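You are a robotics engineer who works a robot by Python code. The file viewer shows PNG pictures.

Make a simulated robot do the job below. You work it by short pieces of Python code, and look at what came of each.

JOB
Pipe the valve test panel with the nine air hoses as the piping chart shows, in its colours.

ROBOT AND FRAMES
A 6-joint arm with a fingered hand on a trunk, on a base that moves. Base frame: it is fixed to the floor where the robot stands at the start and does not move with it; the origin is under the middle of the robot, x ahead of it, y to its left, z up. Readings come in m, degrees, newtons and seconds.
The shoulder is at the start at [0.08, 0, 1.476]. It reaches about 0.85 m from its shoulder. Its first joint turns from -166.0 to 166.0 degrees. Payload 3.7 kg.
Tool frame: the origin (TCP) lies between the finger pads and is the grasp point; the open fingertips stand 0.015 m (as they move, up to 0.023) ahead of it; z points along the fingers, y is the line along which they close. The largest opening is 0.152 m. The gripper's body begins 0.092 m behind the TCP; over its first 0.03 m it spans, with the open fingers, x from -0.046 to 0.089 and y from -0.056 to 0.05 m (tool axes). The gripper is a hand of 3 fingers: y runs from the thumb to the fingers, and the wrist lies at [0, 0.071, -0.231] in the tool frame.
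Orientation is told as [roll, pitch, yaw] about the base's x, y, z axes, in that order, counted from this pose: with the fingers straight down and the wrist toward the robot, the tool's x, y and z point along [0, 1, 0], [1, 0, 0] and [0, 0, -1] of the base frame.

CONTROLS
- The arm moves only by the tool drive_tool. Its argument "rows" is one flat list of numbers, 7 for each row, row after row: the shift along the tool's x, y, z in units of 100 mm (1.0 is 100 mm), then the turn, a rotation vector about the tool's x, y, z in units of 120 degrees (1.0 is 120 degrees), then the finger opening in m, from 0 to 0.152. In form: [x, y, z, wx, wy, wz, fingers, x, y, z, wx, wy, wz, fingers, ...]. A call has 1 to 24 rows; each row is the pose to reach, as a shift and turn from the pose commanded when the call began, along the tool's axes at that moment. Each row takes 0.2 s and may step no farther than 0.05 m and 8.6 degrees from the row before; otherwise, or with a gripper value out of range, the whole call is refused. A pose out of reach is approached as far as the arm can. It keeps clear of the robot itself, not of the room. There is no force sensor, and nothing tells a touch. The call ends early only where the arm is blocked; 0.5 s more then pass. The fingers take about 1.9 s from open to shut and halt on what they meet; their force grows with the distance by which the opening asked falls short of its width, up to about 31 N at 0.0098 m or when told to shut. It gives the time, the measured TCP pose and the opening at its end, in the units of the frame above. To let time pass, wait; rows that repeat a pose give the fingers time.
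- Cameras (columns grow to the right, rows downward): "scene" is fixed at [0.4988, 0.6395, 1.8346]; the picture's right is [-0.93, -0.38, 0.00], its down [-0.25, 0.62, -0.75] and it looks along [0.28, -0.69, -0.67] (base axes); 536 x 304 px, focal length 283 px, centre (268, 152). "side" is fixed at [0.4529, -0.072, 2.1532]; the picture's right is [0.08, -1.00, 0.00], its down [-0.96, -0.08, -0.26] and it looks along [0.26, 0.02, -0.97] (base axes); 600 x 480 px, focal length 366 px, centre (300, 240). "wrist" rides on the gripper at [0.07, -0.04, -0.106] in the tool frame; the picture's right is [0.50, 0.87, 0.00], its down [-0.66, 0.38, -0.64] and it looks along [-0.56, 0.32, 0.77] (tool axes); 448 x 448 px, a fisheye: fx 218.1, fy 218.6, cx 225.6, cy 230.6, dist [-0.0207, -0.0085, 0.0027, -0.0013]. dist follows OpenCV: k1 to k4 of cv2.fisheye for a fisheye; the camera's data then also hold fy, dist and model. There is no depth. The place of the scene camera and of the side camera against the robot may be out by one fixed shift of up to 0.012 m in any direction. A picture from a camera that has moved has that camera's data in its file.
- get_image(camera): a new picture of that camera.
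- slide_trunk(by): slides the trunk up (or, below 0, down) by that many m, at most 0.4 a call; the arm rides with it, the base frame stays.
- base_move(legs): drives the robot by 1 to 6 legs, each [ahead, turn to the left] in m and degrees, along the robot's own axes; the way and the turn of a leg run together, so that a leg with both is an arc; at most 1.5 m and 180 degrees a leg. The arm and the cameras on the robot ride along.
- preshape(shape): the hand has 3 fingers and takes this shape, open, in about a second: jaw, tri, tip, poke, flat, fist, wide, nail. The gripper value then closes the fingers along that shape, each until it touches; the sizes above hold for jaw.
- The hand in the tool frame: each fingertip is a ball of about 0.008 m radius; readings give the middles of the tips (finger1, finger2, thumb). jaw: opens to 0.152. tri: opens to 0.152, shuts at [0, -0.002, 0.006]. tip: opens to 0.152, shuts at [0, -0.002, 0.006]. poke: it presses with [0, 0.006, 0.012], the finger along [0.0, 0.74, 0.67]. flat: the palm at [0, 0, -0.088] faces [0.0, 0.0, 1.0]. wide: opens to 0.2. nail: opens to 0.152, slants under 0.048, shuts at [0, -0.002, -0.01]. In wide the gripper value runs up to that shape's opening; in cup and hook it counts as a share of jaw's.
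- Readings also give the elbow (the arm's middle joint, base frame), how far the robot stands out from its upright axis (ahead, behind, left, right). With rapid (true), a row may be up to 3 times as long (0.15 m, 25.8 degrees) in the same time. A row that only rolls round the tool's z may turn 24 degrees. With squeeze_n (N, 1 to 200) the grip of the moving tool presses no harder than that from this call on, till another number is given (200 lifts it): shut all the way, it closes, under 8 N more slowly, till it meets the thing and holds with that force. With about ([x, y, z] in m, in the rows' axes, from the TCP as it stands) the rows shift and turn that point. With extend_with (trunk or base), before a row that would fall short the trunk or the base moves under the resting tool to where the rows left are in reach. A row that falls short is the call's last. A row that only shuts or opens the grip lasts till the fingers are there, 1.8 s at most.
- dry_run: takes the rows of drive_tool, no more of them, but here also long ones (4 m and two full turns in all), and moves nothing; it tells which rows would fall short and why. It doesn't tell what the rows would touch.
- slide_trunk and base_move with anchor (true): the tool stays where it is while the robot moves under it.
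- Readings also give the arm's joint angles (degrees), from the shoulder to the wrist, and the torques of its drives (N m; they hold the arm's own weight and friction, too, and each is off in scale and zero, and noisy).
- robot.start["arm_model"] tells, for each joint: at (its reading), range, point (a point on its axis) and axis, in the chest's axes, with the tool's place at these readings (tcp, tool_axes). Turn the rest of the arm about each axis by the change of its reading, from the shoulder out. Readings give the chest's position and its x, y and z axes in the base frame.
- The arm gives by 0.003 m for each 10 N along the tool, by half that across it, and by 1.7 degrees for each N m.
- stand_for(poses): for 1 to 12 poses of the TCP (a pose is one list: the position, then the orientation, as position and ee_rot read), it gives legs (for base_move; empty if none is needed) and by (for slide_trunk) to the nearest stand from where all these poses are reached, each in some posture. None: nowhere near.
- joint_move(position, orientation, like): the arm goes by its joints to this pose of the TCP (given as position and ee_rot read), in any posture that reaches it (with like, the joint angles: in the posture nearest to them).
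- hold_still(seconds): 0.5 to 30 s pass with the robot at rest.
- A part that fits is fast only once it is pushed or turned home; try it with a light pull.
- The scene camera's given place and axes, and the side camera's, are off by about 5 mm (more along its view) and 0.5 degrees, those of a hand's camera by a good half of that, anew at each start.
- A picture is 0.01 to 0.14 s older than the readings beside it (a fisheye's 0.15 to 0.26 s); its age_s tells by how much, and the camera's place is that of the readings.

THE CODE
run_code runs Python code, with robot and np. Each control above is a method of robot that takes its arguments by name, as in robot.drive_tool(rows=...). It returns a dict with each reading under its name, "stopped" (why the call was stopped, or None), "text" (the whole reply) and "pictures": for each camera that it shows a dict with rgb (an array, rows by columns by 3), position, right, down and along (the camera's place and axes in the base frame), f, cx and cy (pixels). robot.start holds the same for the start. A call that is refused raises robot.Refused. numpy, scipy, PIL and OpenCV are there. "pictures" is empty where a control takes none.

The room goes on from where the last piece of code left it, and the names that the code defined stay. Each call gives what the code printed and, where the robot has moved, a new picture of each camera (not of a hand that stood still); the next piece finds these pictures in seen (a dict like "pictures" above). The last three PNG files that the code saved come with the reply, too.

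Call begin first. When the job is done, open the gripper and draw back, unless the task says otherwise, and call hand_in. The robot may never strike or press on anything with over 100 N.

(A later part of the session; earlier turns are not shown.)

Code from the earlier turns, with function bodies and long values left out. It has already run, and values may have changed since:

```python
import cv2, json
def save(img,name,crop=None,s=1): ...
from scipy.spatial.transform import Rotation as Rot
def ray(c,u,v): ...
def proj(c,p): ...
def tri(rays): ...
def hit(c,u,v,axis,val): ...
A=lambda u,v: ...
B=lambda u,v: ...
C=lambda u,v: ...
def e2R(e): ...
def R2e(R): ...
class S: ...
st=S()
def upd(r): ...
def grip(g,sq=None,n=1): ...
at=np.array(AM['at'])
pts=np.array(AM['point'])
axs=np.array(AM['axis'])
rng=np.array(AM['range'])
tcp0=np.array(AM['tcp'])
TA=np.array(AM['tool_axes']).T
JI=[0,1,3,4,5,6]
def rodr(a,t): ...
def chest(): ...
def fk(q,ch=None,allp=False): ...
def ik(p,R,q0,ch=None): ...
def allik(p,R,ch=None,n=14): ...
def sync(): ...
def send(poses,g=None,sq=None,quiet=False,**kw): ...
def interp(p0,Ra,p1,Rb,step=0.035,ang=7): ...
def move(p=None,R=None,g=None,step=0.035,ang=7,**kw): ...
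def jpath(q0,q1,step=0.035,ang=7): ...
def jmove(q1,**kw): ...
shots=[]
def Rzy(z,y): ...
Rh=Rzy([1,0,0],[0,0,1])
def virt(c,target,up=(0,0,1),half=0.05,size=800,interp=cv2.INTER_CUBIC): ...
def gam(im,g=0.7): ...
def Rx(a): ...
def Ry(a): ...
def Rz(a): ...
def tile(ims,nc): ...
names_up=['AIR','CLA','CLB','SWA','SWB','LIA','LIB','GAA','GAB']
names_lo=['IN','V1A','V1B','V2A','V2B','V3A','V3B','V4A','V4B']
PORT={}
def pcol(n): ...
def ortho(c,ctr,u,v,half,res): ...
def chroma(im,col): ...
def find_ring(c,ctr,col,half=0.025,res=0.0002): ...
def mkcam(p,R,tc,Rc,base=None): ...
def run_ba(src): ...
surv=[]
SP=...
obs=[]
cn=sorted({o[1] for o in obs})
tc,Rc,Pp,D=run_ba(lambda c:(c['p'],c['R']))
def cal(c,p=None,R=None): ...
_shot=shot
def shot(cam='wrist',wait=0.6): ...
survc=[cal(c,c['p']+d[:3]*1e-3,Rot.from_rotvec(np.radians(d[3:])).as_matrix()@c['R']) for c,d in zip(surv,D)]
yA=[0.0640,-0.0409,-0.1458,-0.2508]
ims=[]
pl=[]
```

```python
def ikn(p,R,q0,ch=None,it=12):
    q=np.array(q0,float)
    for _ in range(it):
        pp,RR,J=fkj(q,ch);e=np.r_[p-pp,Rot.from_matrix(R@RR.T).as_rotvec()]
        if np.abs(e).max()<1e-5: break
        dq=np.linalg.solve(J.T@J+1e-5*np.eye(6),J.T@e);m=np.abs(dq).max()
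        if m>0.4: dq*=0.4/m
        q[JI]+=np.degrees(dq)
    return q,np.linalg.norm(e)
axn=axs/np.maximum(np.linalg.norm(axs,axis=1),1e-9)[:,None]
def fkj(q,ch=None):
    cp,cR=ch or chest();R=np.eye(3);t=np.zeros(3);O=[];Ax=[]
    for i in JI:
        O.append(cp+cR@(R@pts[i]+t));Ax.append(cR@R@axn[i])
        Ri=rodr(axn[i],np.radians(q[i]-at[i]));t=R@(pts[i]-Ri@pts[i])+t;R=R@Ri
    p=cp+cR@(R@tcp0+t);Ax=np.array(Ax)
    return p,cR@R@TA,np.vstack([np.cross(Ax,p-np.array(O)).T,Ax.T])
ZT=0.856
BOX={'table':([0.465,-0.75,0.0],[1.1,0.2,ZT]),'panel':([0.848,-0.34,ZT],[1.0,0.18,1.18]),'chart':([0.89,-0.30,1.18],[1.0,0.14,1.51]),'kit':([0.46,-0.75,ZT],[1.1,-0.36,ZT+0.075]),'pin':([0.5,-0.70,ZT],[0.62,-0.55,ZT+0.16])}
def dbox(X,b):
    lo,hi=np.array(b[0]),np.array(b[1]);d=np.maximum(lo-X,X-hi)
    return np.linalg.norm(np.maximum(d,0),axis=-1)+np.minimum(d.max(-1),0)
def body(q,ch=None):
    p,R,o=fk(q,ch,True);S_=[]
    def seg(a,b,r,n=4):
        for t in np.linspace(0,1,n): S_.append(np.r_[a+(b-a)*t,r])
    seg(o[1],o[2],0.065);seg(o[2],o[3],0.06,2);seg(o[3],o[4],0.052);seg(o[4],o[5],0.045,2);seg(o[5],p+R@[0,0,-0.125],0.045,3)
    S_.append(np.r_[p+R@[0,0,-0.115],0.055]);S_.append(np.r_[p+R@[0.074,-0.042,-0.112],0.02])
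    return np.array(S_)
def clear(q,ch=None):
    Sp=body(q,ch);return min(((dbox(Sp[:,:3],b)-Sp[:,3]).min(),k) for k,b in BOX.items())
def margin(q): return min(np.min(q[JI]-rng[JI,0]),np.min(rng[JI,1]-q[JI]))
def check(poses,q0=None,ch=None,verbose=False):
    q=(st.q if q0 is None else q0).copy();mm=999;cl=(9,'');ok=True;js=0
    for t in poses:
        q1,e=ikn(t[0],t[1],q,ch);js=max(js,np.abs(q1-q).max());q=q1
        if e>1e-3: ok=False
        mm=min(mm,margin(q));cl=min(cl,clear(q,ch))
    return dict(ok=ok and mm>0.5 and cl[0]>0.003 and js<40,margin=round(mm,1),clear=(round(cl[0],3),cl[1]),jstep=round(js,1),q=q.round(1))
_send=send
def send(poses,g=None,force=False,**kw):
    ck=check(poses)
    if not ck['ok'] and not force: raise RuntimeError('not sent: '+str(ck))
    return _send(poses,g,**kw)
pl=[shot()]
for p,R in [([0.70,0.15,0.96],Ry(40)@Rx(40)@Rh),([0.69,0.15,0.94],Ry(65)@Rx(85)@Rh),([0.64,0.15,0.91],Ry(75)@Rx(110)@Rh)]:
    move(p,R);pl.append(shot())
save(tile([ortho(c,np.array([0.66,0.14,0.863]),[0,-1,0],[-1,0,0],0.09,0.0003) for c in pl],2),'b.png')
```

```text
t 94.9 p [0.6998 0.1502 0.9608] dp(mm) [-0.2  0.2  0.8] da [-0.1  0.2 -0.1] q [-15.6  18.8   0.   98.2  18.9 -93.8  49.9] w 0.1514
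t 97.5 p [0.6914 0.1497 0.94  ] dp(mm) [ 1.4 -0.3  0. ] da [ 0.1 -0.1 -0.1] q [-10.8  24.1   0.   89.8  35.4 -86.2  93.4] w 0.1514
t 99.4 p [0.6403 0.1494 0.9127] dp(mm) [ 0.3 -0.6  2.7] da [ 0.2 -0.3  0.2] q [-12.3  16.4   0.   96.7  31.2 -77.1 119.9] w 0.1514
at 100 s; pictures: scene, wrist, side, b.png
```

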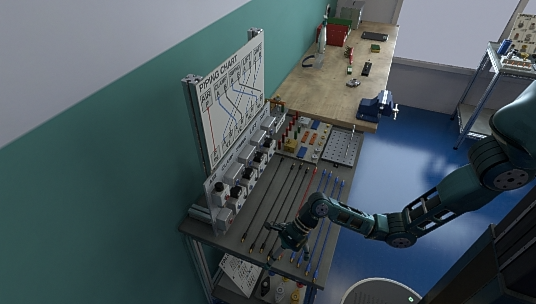

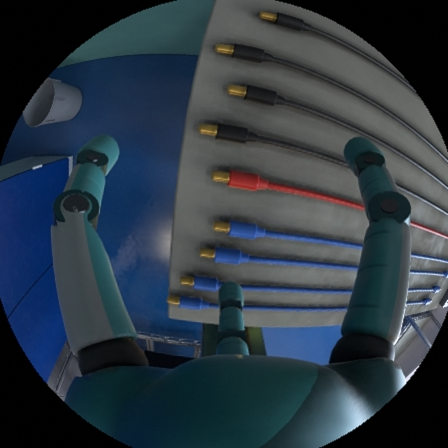

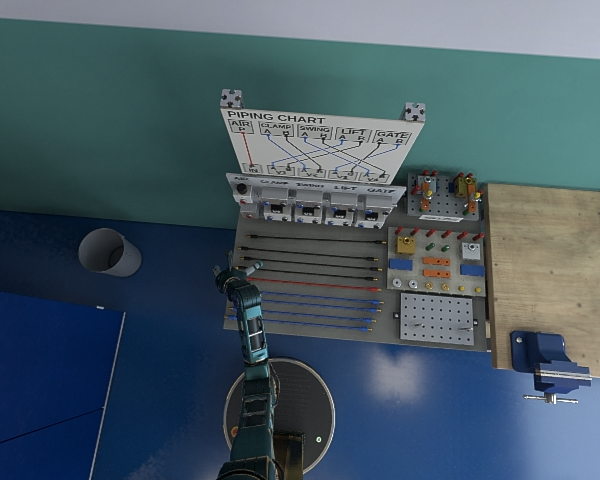

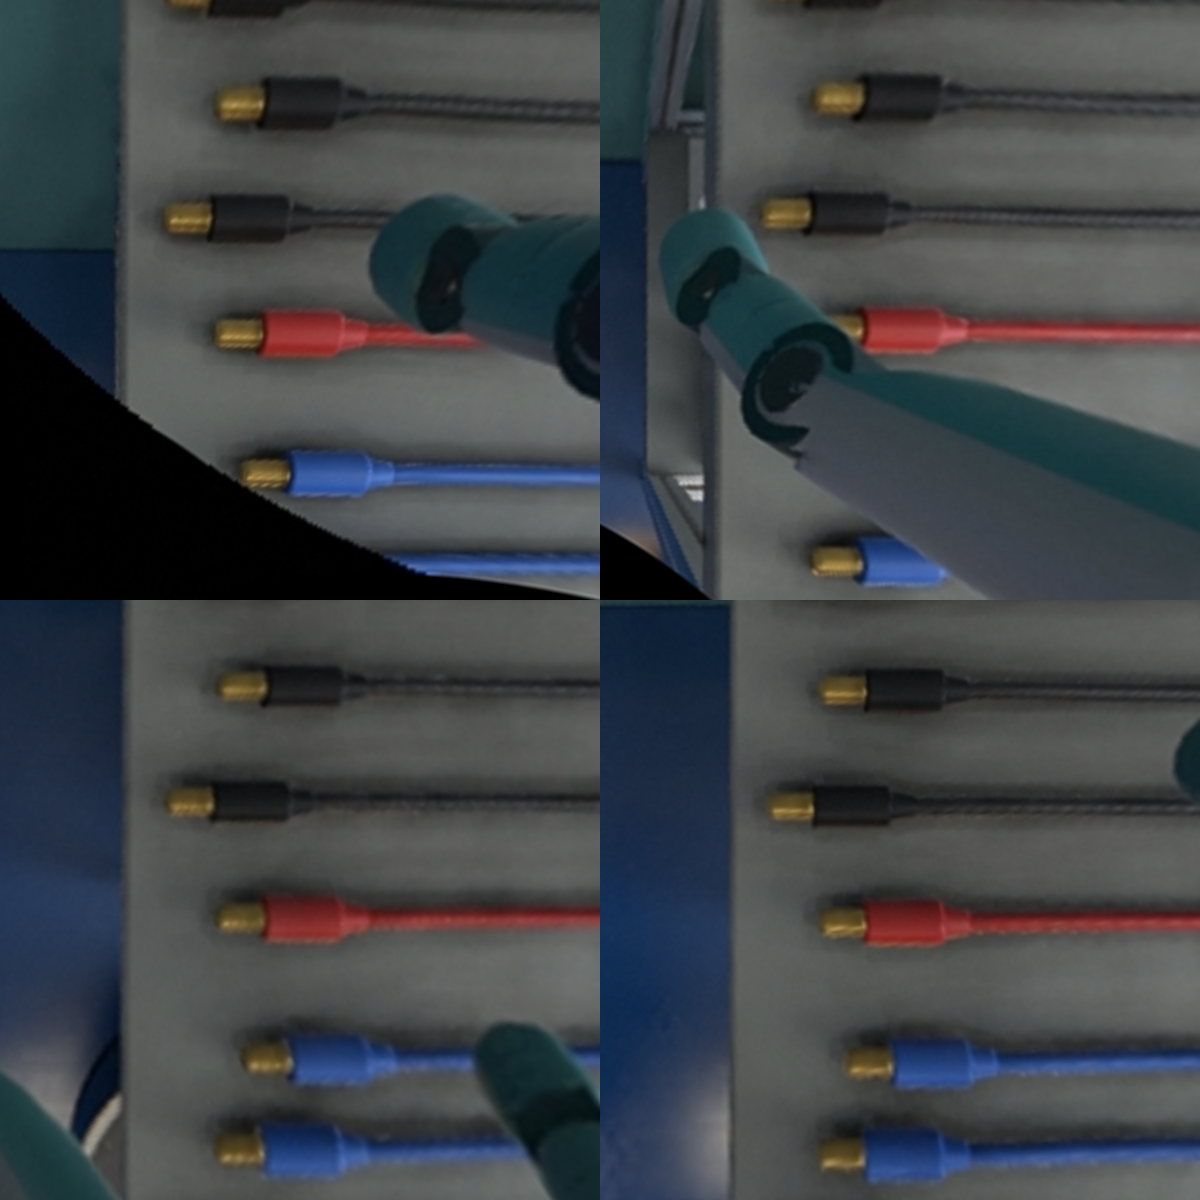

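```python
def grid_on(im,res,step=0.005):
    im=im.copy();n=im.shape[0];k=int(round(step/res))
    for i in range(n//2%k,n,k):
        cv2.line(im,(i,0),(i,8),(0,255,0),1);cv2.line(im,(0,i),(8,i),(0,255,0),1)
        for j in range(n//2%k,n,k): im[j,i]=(0,255,0)
    return im
save(tile([grid_on(gam(ortho(c,np.array([0.654,0.144,0.8615]),[0,-1,0],[-1,0,0],0.03,0.0001)),0.0001) for c in pl],2),'b.png')
for c in pl: print(c['position'])
def blob(c,ctr,col,half=0.012,thr=0.1):
    res=0.0002;im=ortho(c,ctr,[0,-1,0],[-1,0,0],half,res);f=im.astype(float)+8
    m=((f[...,1]-f[...,2])/f.sum(-1)>0.08);j,i=np.nonzero(m);n=len(m)
    return ctr+np.array([-(j.mean()-(n-1)/2)*res,-(i.mean()-(n-1)/2)*res,0])
for ctr in ([0.654,0.158,0.862],[0.688,0.173,0.862],[0.723,0.158,0.862]):
    rays=[]
    for c in [pl[0],pl[2],pl[3]]:
        X=blob(c,np.array(ctr),'y');d=X-c['position'];rays.append((c['position'],d/np.linalg.norm(d)))
    print(tri(rays))
```

```text
[0.5994 0.1992 1.0246]
[0.6273 0.2253 1.0344]
[0.702  0.1959 1.059 ]
[0.6843 0.1657 1.0313]
(array([0.6522, 0.1561, 0.8552]), [0.00011392740381766546, 0.0005665326148781598, 0.0005737165394083645])
(array([0.6884, 0.172 , 0.8552]), [0.00015148048776203463, 0.0005935960297405631, 0.0006080673724634052])
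(array([0.7245, 0.1557, 0.8553]), [0.0002664336508909801, 0.0005254268968624954, 0.0006639061084593167])
at 100 s; pictures: b.png
```

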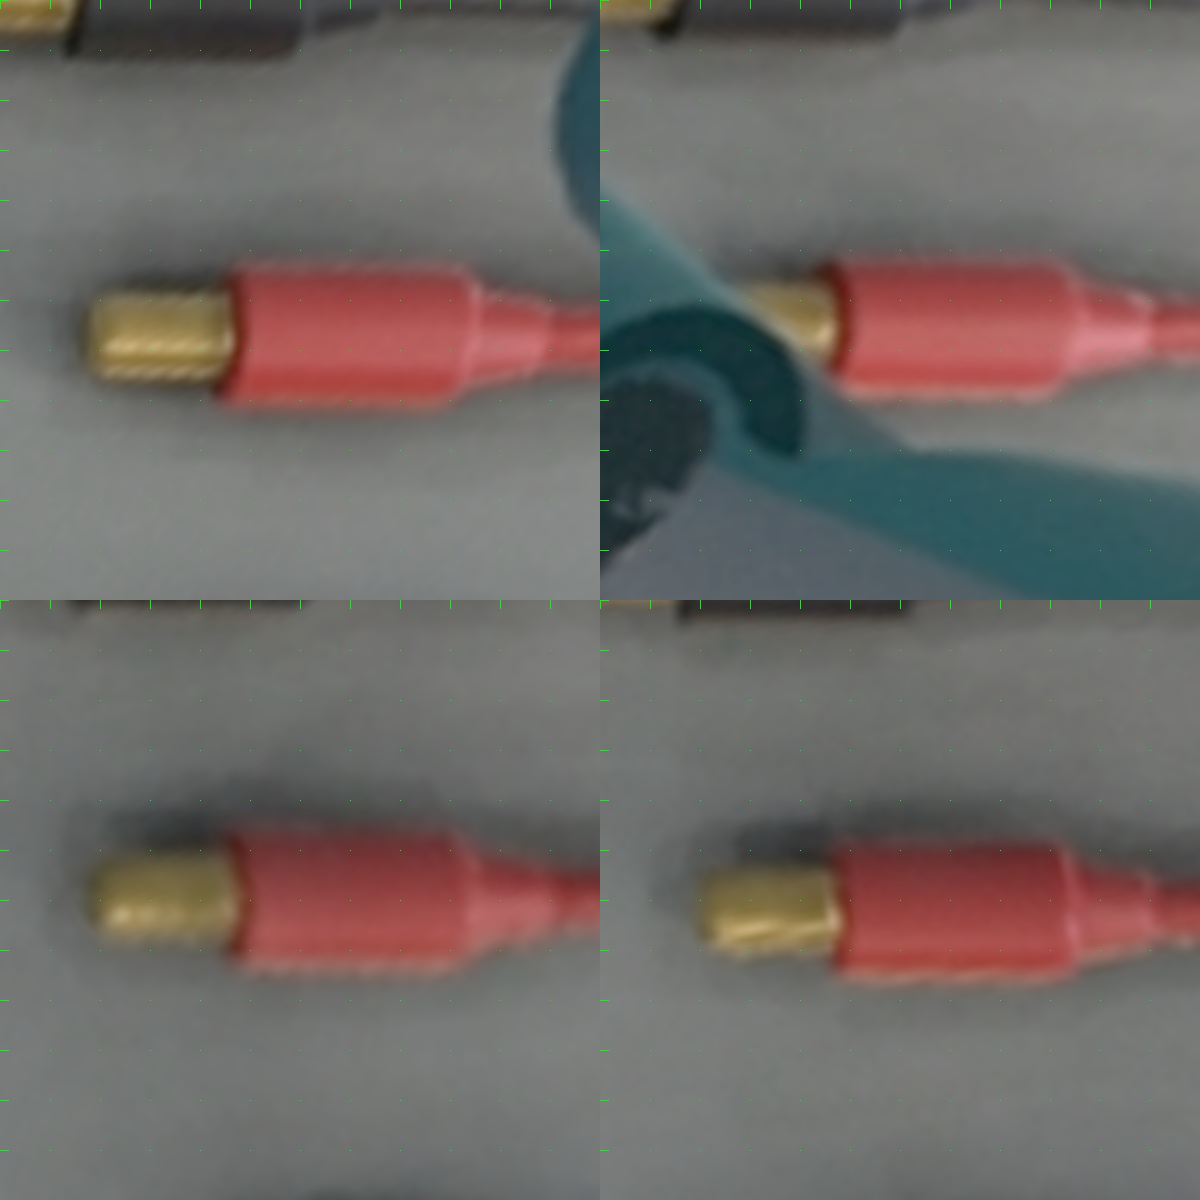

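```python
ZT=0.850;ZP=ZT+0.0066
BOX['table']=([0.465,-0.75,0.0],[1.1,0.2,ZT])
def unit(v): v=np.array(v,float);return v/np.linalg.norm(v)
FD={'f1':30,'f2':150,'th':270}
def Rpick(a,phi=45,top='f1'):
    a=unit(a);up=np.array([0,0,1.]);up=unit(up-a*(up@a));s,c=np.sin(np.radians(phi)),np.cos(np.radians(phi))
    z=a*s-up*c;u=a*c+up*s;w=np.cross(z,u)
    return np.stack([u,w,z],1)@Rz(-FD[top])
Rp=Rpick([0,-1,0]);print(Rp)
for x in (0.51,0.6,0.65,0.72):
    p=np.array([x,-0.31,0.865])
    for dz in (0.1,0,-0.1):
        ch=(chest()[0]+[0,0,dz],chest()[1])
        print(x,dz,[(s.round(0),round(clear(s,ch)[0],3)) for s in allik(p,Rp,ch,n=6)])
```

```text
[[ 0.5    -0.866   0.    ]
 [-0.6124 -0.3536 -0.7071]
 [ 0.6124  0.3536 -0.7071]]
0.51 0.1 [(array([ 32.,   6.,   0.,  73.,   3., -39., 102.]), np.float64(0.041))]
0.51 0 [(array([ 32.,   3.,   0.,  98.,   2., -62., 103.]), np.float64(0.041))]
0.51 -0.1 [(array([ 32.,   8.,   0., 115.,   2., -83., 104.]), np.float64(0.041))]
0.6 0.1 [(array([ 25.,  22.,   0.,  49.,  -5., -31., 114.]), np.float64(0.041))]
0.6 0 [(array([ 25.,  17.,   0.,  79.,  -3., -57., 111.]), np.float64(0.041))]
0.6 -0.1 [(array([ 25.,  20.,   0.,  97.,  -3., -77., 110.]), np.float64(0.041))]
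0.65 0.1 []
0.65 0 [(array([ 23.,  26.,   0.,  65.,  -5., -52., 115.]), np.float64(0.041))]
0.65 -0.1 [(array([ 23.,  27.,   0.,  85.,  -5., -73., 113.]), np.float64(0.041))]
0.72 0.1 []
0.72 0 [(array([ 20.,  45.,   0.,  29., -11., -35., 123.]), np.float64(0.035))]
0.72 -0.1 [(array([ 20.,  40.,   0.,  62.,  -7., -63., 118.]), np.float64(0.035))]
at 100 s; pictures: none, as the robot has not moved
```

```python
move([0.64,0.10,0.99])
upd(robot.preshape(shape='tri'));st.g=0.152
move([0.652,-0.27,0.95],Rp,g=0.07)
c1=shot()
move([0.652,-0.30,0.905],Rp)
c2=shot()
save(tile([grid_on(gam(ortho(c,np.array([0.66,-0.32,ZP]),[0,-1,0],[-1,0,0],0.08,0.0002)),0.0002,0.01) for c in (c1,c2)],2),'b.png')
```

```text
t 101.0 p [0.6401 0.1007 0.9916] dp(mm) [0.1 0.7 1.6] da [ 0.2 -0.2  0.4] q [ -5.   20.5   0.  108.9  34.9 -94.2 123.4] w 0.1514
t 104.6 p [ 0.6521 -0.2702  0.9515] dp(mm) [ 0.1 -0.2  1.5] da [ 0.1 -0.2  0.1] q [ 18.   24.6   0.   86.2  -7.6 -71.6 118.1] w 0.0694
t 106.2 p [ 0.6539 -0.3     0.9069] dp(mm) [1.9 0.  1.9] da [ 0.2 -0.  -0.1] q [ 21.6  25.2   0.   75.2  -5.6 -61.  115.7] w 0.0694
at 107 s; pictures: scene, wrist, side, b.png
```

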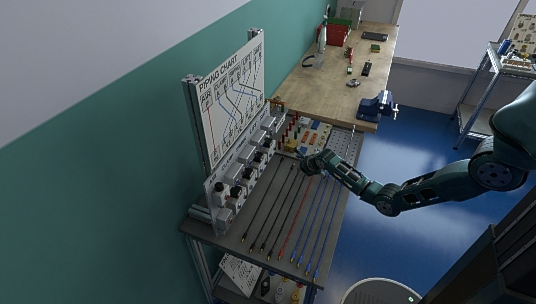

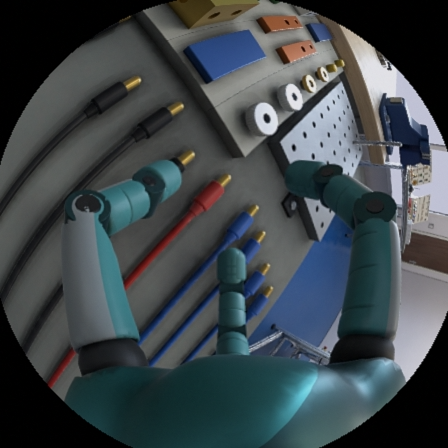

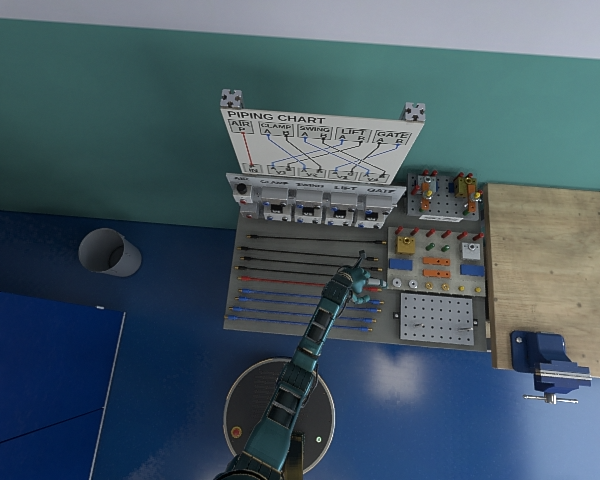

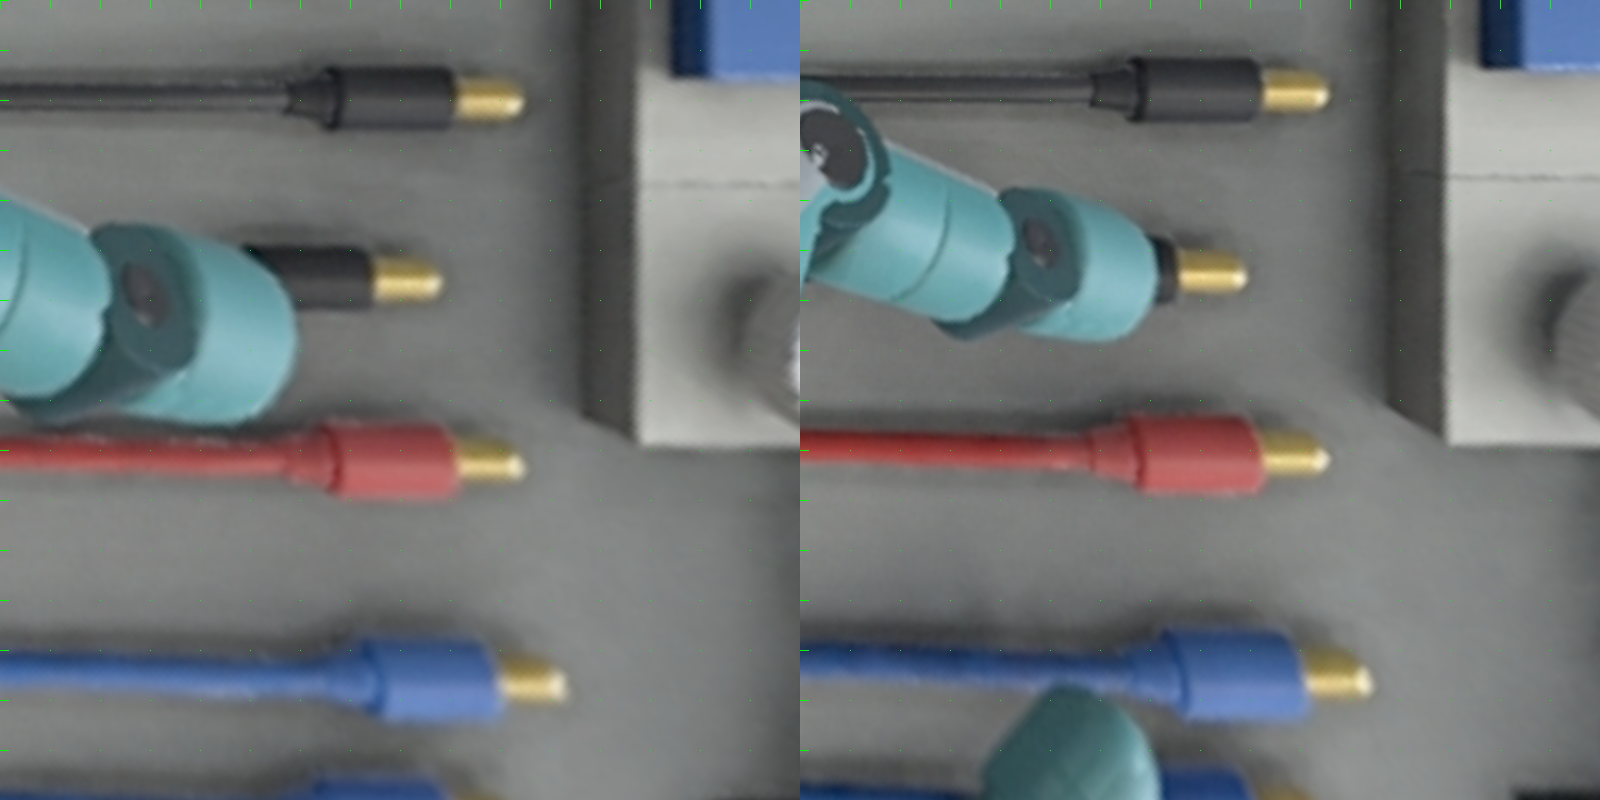

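```python
def pick_pose(tip,a,phi=45,s=0.031,top='f1',h=0.008):
    a=unit(a);R=Rpick(a,phi,top);u=R@Rz(FD[top])@[1,0,0]
    mid=np.array(tip)-a*s;mid[2]+=h-0.0066
    return mid-0.006*R[:,2]+0.00845*u,R
tip=np.array([0.6488,-0.3455,ZP]);a=np.array([0,-1.,0])
pp,Rp=pick_pose(tip,a);print(pp)
move(pp+[0,0,0.02],Rp,g=0.025)
for dz in (0.007,0.005,0.0035,0.002,0.001,0.0,-0.001):
    r=move(pp+[0,0,dz],quiet=True);T=np.array(r['fingertips']);W=st.p+T@st.R.T
    print(dz,((st.p-st.cp)*1000).round(1),'tipz',((W[:,2]-ZT)*1000).round(1),(T*1000).round(1).tolist(),r['joint torques'])
c=shot();save(c['rgb'],'a.png',(130,120,330,320),5)
```

```text
[ 0.6488 -0.3162  0.8682]
t 107.5 p [ 0.649  -0.3164  0.8894] dp(mm) [ 0.2 -0.2  1.2] da [ 0.2 -0.1  0. ] q [ 23.8  25.8   0.   70.6  -4.1 -56.8 113.5] w 0.0343
0.007 [ 1.   0.  -0.2] tipz [32.5 16.2 16. ] [[13.0, 6.7, 4.0], [-13.3, 7.1, 4.4], [-0.4, -17.1, 3.9]] [2.5, 10.7, 1.52, 8.69, 0.02, 0.89, 0.02]
0.005 [1.4 0.2 1. ] tipz [34.5 12.4 12.2] [[18.2, 9.8, 6.0], [-17.7, 9.5, 6.0], [0.8, -21.1, 7.3]] [2.31, 11.41, 1.51, 8.47, -0.09, 0.88, 0.08]
0.0035 [ 0.4 -0.5  0.7] tipz [32.7 10.6 10.4] [[18.2, 9.8, 6.0], [-17.7, 9.5, 6.0], [0.8, -21.1, 7.3]] [2.64, 11.46, 1.46, 8.21, -0.12, 0.99, 0.09]
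0.002 [ 1.8 -0.4  1.1] tipz [31.6  9.5 10.5] [[18.2, 9.8, 6.0], [-17.7, 9.5, 6.0], [0.8, -19.9, 6.1]] [2.61, 9.83, 1.45, 7.87, 0.11, 0.82, 0.08]
0.001 [ 2.2 -0.3  1.7] tipz [31.3  9.1 10.2] [[18.2, 9.8, 6.0], [-17.7, 9.5, 6.0], [0.8, -19.9, 6.1]] [2.58, 9.16, 1.48, 7.31, 0.34, 0.42, 0.22]
0.0 [ 2.2 -0.2  2.8] tipz [31.4  9.2 10.3] [[18.2, 9.8, 6.0], [-17.7, 9.5, 6.0], [0.8, -19.9, 6.1]] [2.5, 8.93, 1.49, 6.99, 0.3, 0.43, 0.24]
-0.001 [ 1.9 -0.5  3.7] tipz [31.3  9.  10.2] [[18.2, 9.8, 6.0], [-17.7, 9.5, 6.0], [0.8, -19.9, 6.1]] [2.54, 8.03, 1.49, 6.61, 0.56, 0.31, 0.26]
at 112 s; pictures: scene, wrist, side, a.png
```

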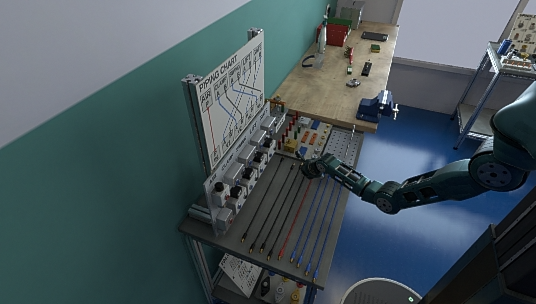

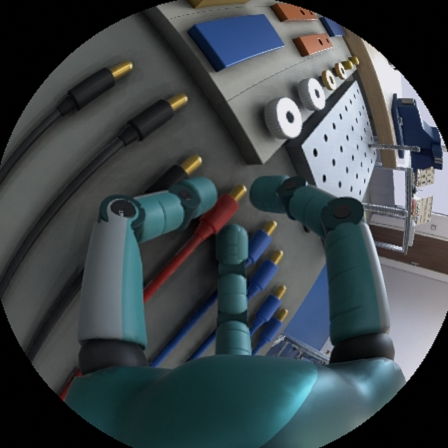

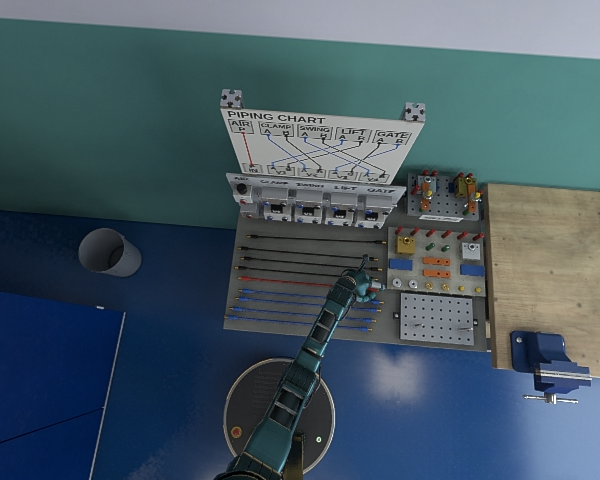

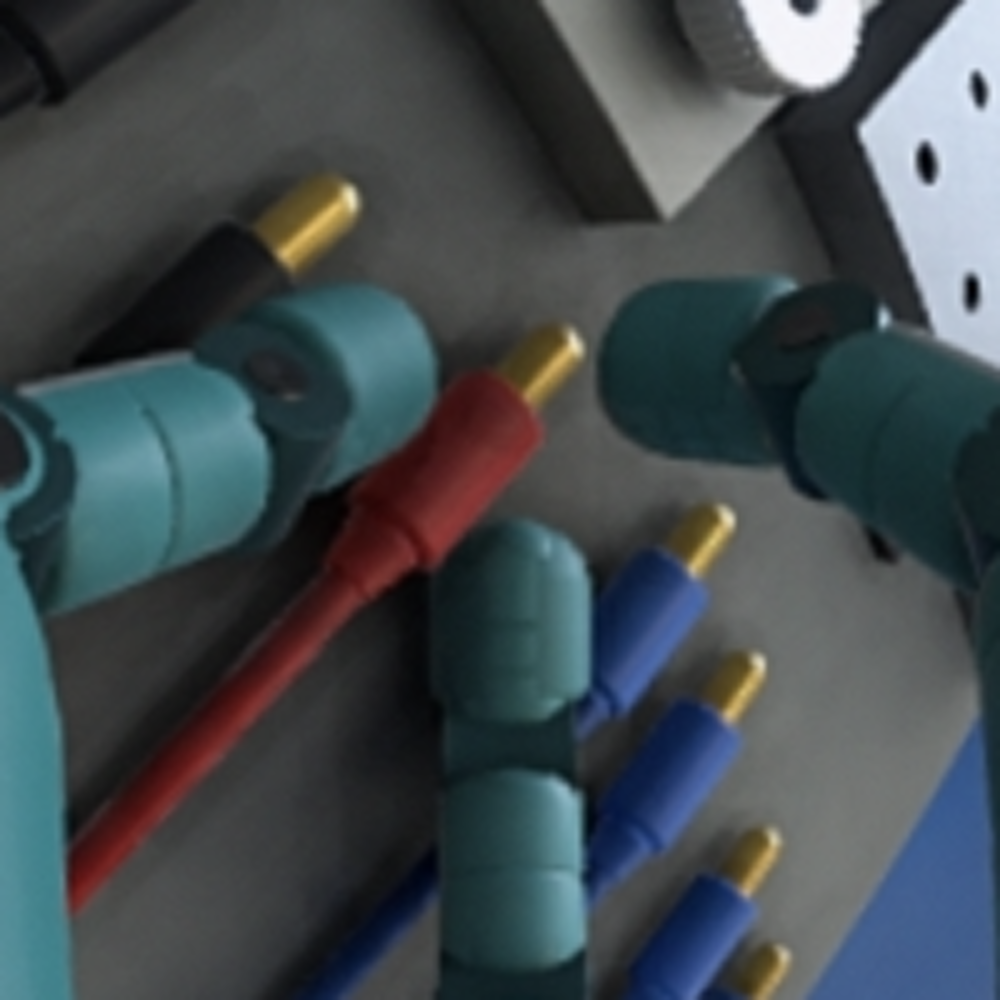

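```python
def tips(): return (np.array(st.r['fingertips'])*1000).round(1).tolist()
move(pp+[0,0,0.0005])
r=grip(0.0,sq=7);print(r['grip_width'],tips(),r['joint torques'])
ca=shot();print(tips())
move(pp+[0,0,0.012],step=0.004);cb=shot();print(tips())
move(pp+[0,0.01,0.04],step=0.008);cc=shot();print(tips())
save(tile([c['rgb'][140:290,160:310] for c in (ca,cb,cc)],3),'a.png',None,4)
```

```text
t 113.2 p [ 0.6503 -0.3164  0.8717] dp(mm) [ 1.5 -0.2  3. ] da [ 0.1 -0.4 -0.1] q [ 23.7  26.1   0.   66.1  -4.4 -52.3 113.9] w 0.0232
0.0107 [[5.9, 4.2, 7.6], [-14.7, 7.7, 6.4], [0.1, -14.8, 5.3]] [2.39, 9.73, 1.48, 7.27, 0.23, 0.49, 0.23]
[[4.8, 3.3, 4.2], [-12.8, 8.8, 5.4], [-0.2, -12.2, 6.3]]
t 115.9 p [ 0.6497 -0.317   0.8814] dp(mm) [ 0.9 -0.8  1.2] da [ 0.2 -0.2  0.2] q [ 23.7  25.9   0.   68.5  -4.2 -54.8 113.7] w 0.011
[[4.9, 1.8, 5.1], [-12.8, 8.8, 5.4], [-0.7, -13.1, 5.8]]
t 117.8 p [ 0.6494 -0.3056  0.9094] dp(mm) [0.6 0.6 1.2] da [ 0.2 -0.2  0.2] q [ 22.4  25.1   0.   76.1  -4.9 -61.6 114.5] w 0.011
[[4.4, 1.8, 3.6], [-14.2, 7.4, 4.5], [-0.7, -13.1, 5.8]]
at 119 s; pictures: scene, wrist, side, a.png
```

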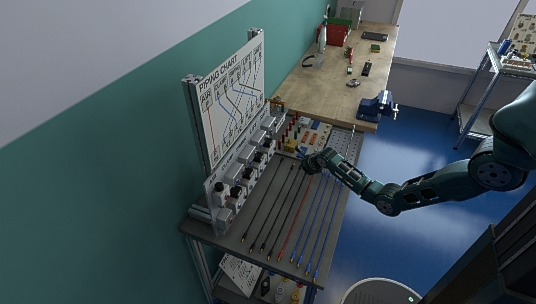

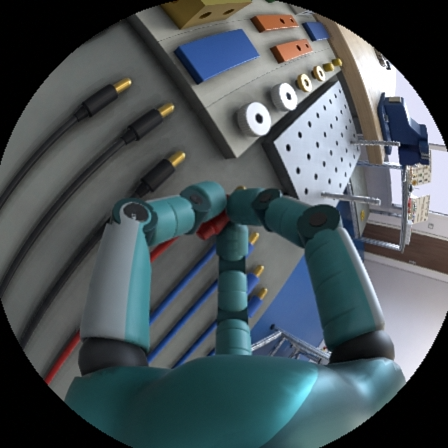

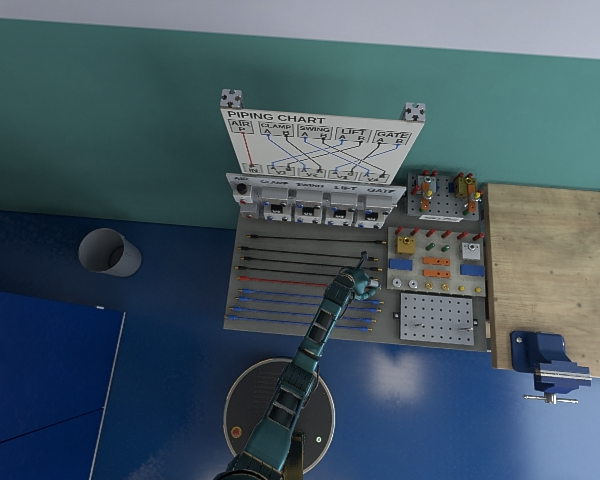

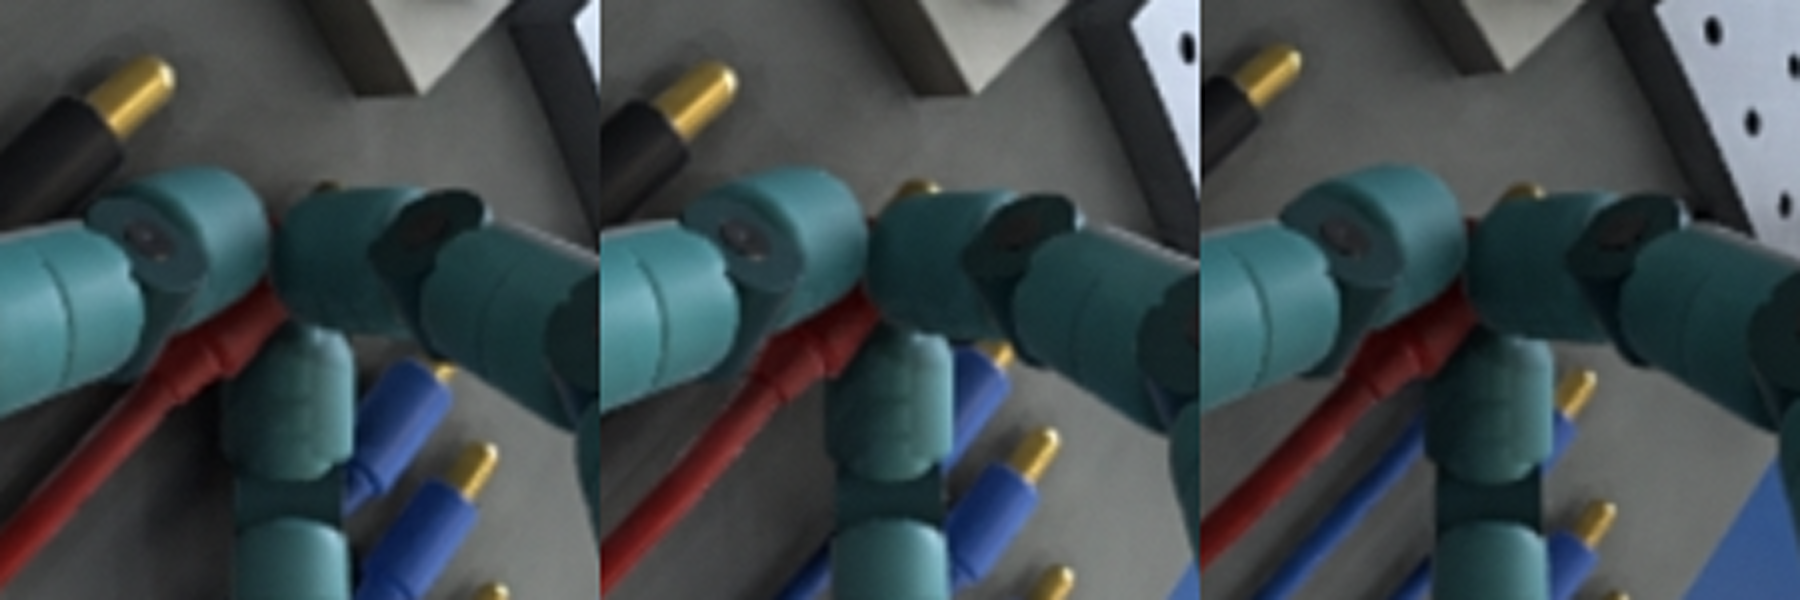

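```python
def wc(c,s=4,box=(160,140,310,290)): return cv2.resize(c['rgb'][box[1]:box[3],box[0]:box[2]],None,fx=s,fy=s,interpolation=cv2.INTER_CUBIC)
move(pp+[0,0.003,0.012],step=0.008)
L=[]
for g,sq in ((0.008,7),(0.008,30),(0.004,30),(0.0,15),(0.0,30)):
    r=grip(g,sq=sq,n=3);c=shot();print(g,sq,st.r['grip_width'],tips());L.append(wc(c))
save(tile(L,3),'a.png')
```

```text
t 120.4 p [ 0.6484 -0.3142  0.8815] dp(mm) [-0.4 -1.   1.3] da [ 0.2 -0.2 -0. ] q [ 23.4  25.6   0.   69.1  -4.6 -55.1 114.2] w 0.0001
0.008 7 0.008 [[12.1, 6.3, 6.5], [-10.5, 5.5, 6.1], [0.1, -11.8, 5.6]]
0.008 30 0.008 [[12.1, 6.3, 6.5], [-10.5, 5.5, 6.1], [0.1, -11.8, 5.6]]
0.004 30 0.0046 [[7.1, 4.0, 4.8], [-7.8, 3.9, 4.5], [0.3, -8.3, 4.4]]
0.0 15 0.0 [[6.1, 2.7, 6.2], [-5.6, 3.0, 6.5], [0.3, -6.1, 5.6]]
0.0 30 0.0 [[5.4, 3.1, 6.2], [-5.3, 3.6, 6.5], [0.3, -6.1, 5.6]]
at 128 s; pictures: scene, wrist, side, a.png
```

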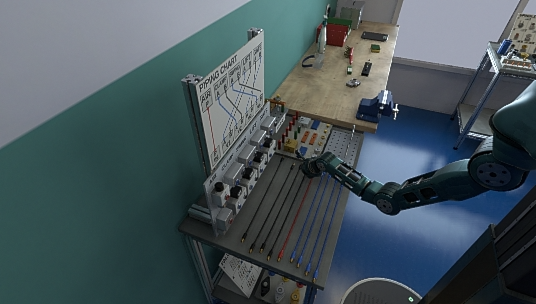

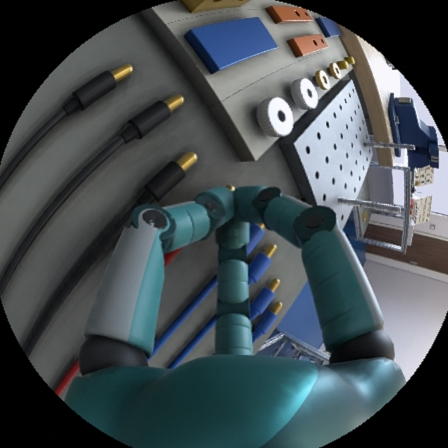

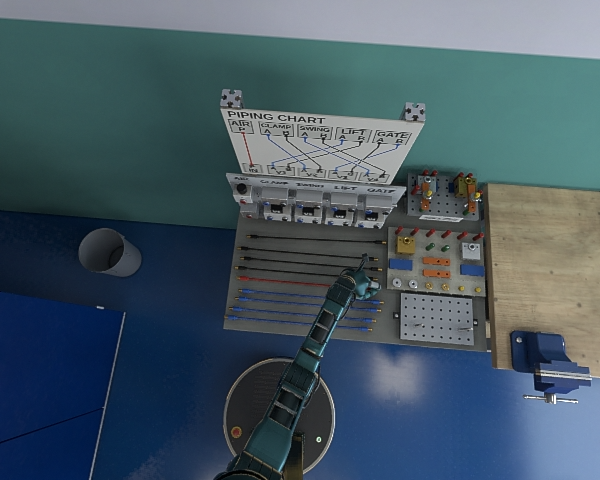

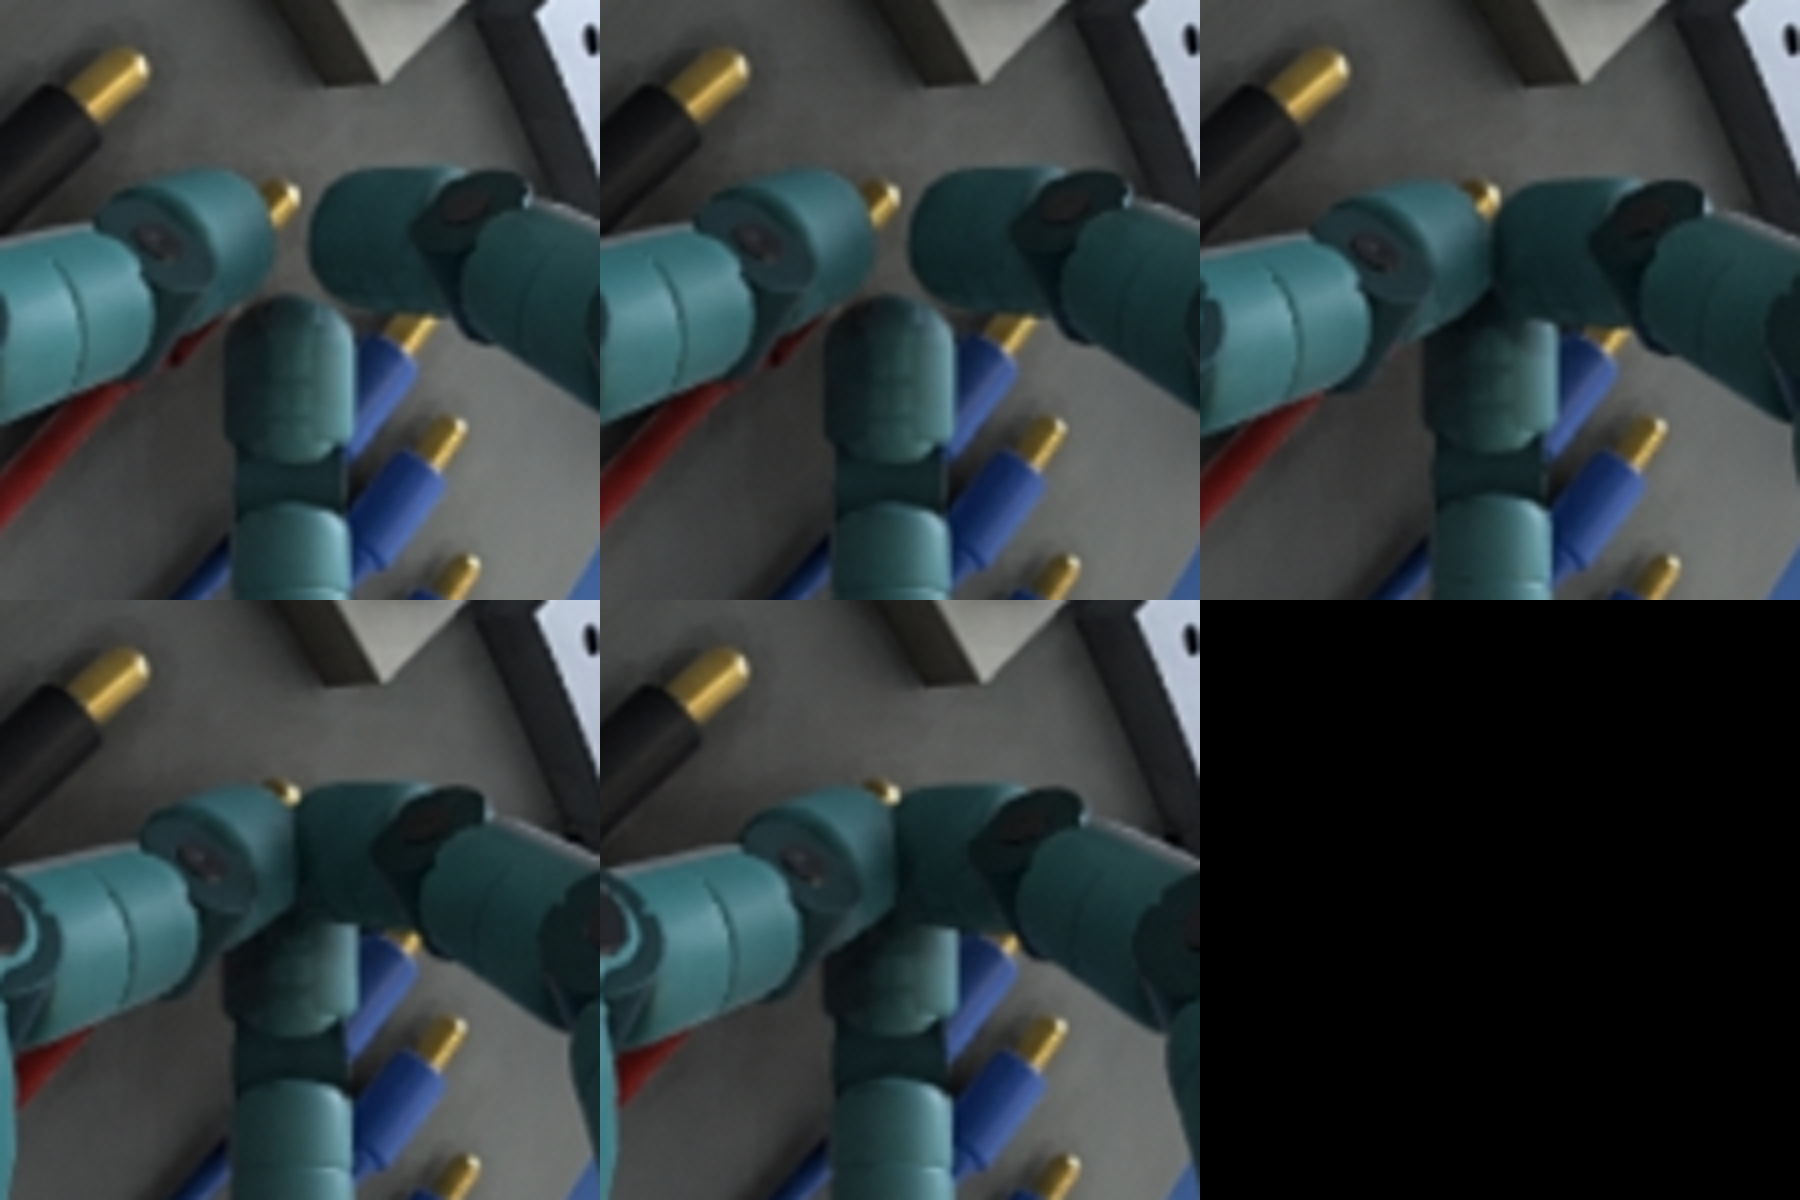

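```python
move(pp+[0,0.04,0.08])
ctool=mkcam(np.zeros(3),np.eye(3),tc,Rc)
def toolcam(c): return mkcam(np.zeros(3),np.eye(3),tc,Rc,c)
L=[]
for sh in ('jaw','tri','nail'):
    upd(robot.preshape(shape=sh))
    for g in (0.03,0.013):
        grip(g,n=3);c=shot();print(sh,g,tips())
        im=grid_on(gam(ortho(toolcam(c),np.array([0,-0.03,-0.03]),[0,1,0],[0,0,1],0.06,0.0002)),0.0002,0.01)
        T=c['tips'][2];cv2.circle(im,(int(300+(T[1]+0.03)/0.0002),int(300+(T[2]+0.03)/0.0002)),40,(255,255,0),1);L.append(im)
save(tile([L[i] for i in (0,2,4,1,3,5)],3),'a.png')
```

```text
t 129.2 p [ 0.6492 -0.2767  0.9488] dp(mm) [ 0.4 -0.5  0.6] da [ 0.2 -0.2  0.1] q [ 18.8  24.2   0.   86.3  -6.9 -71.2 117.2] w 0.0
jaw 0.03 [[20.7, 11.5, 6.0], [-20.0, 11.2, 6.4], [0.2, -23.4, 6.3]]
jaw 0.013 [[11.7, 6.9, 6.3], [-13.3, 6.6, 6.8], [0.0, -14.8, 6.3]]
tri 0.03 [[19.9, 10.9, 5.4], [-20.3, 12.4, 6.3], [-0.2, -22.8, 5.9]]
tri 0.013 [[12.5, 6.6, 7.0], [-12.2, 7.4, 5.7], [-0.2, -14.3, 5.9]]
nail 0.03 [[20.5, 10.8, -9.9], [-20.4, 11.9, -8.7], [0.3, -25.0, -9.8]]
nail 0.013 [[11.8, 6.1, -10.9], [-13.5, 6.7, -9.2], [0.2, -14.0, -10.9]]
at 149 s; pictures: scene, wrist, side, a.png
```

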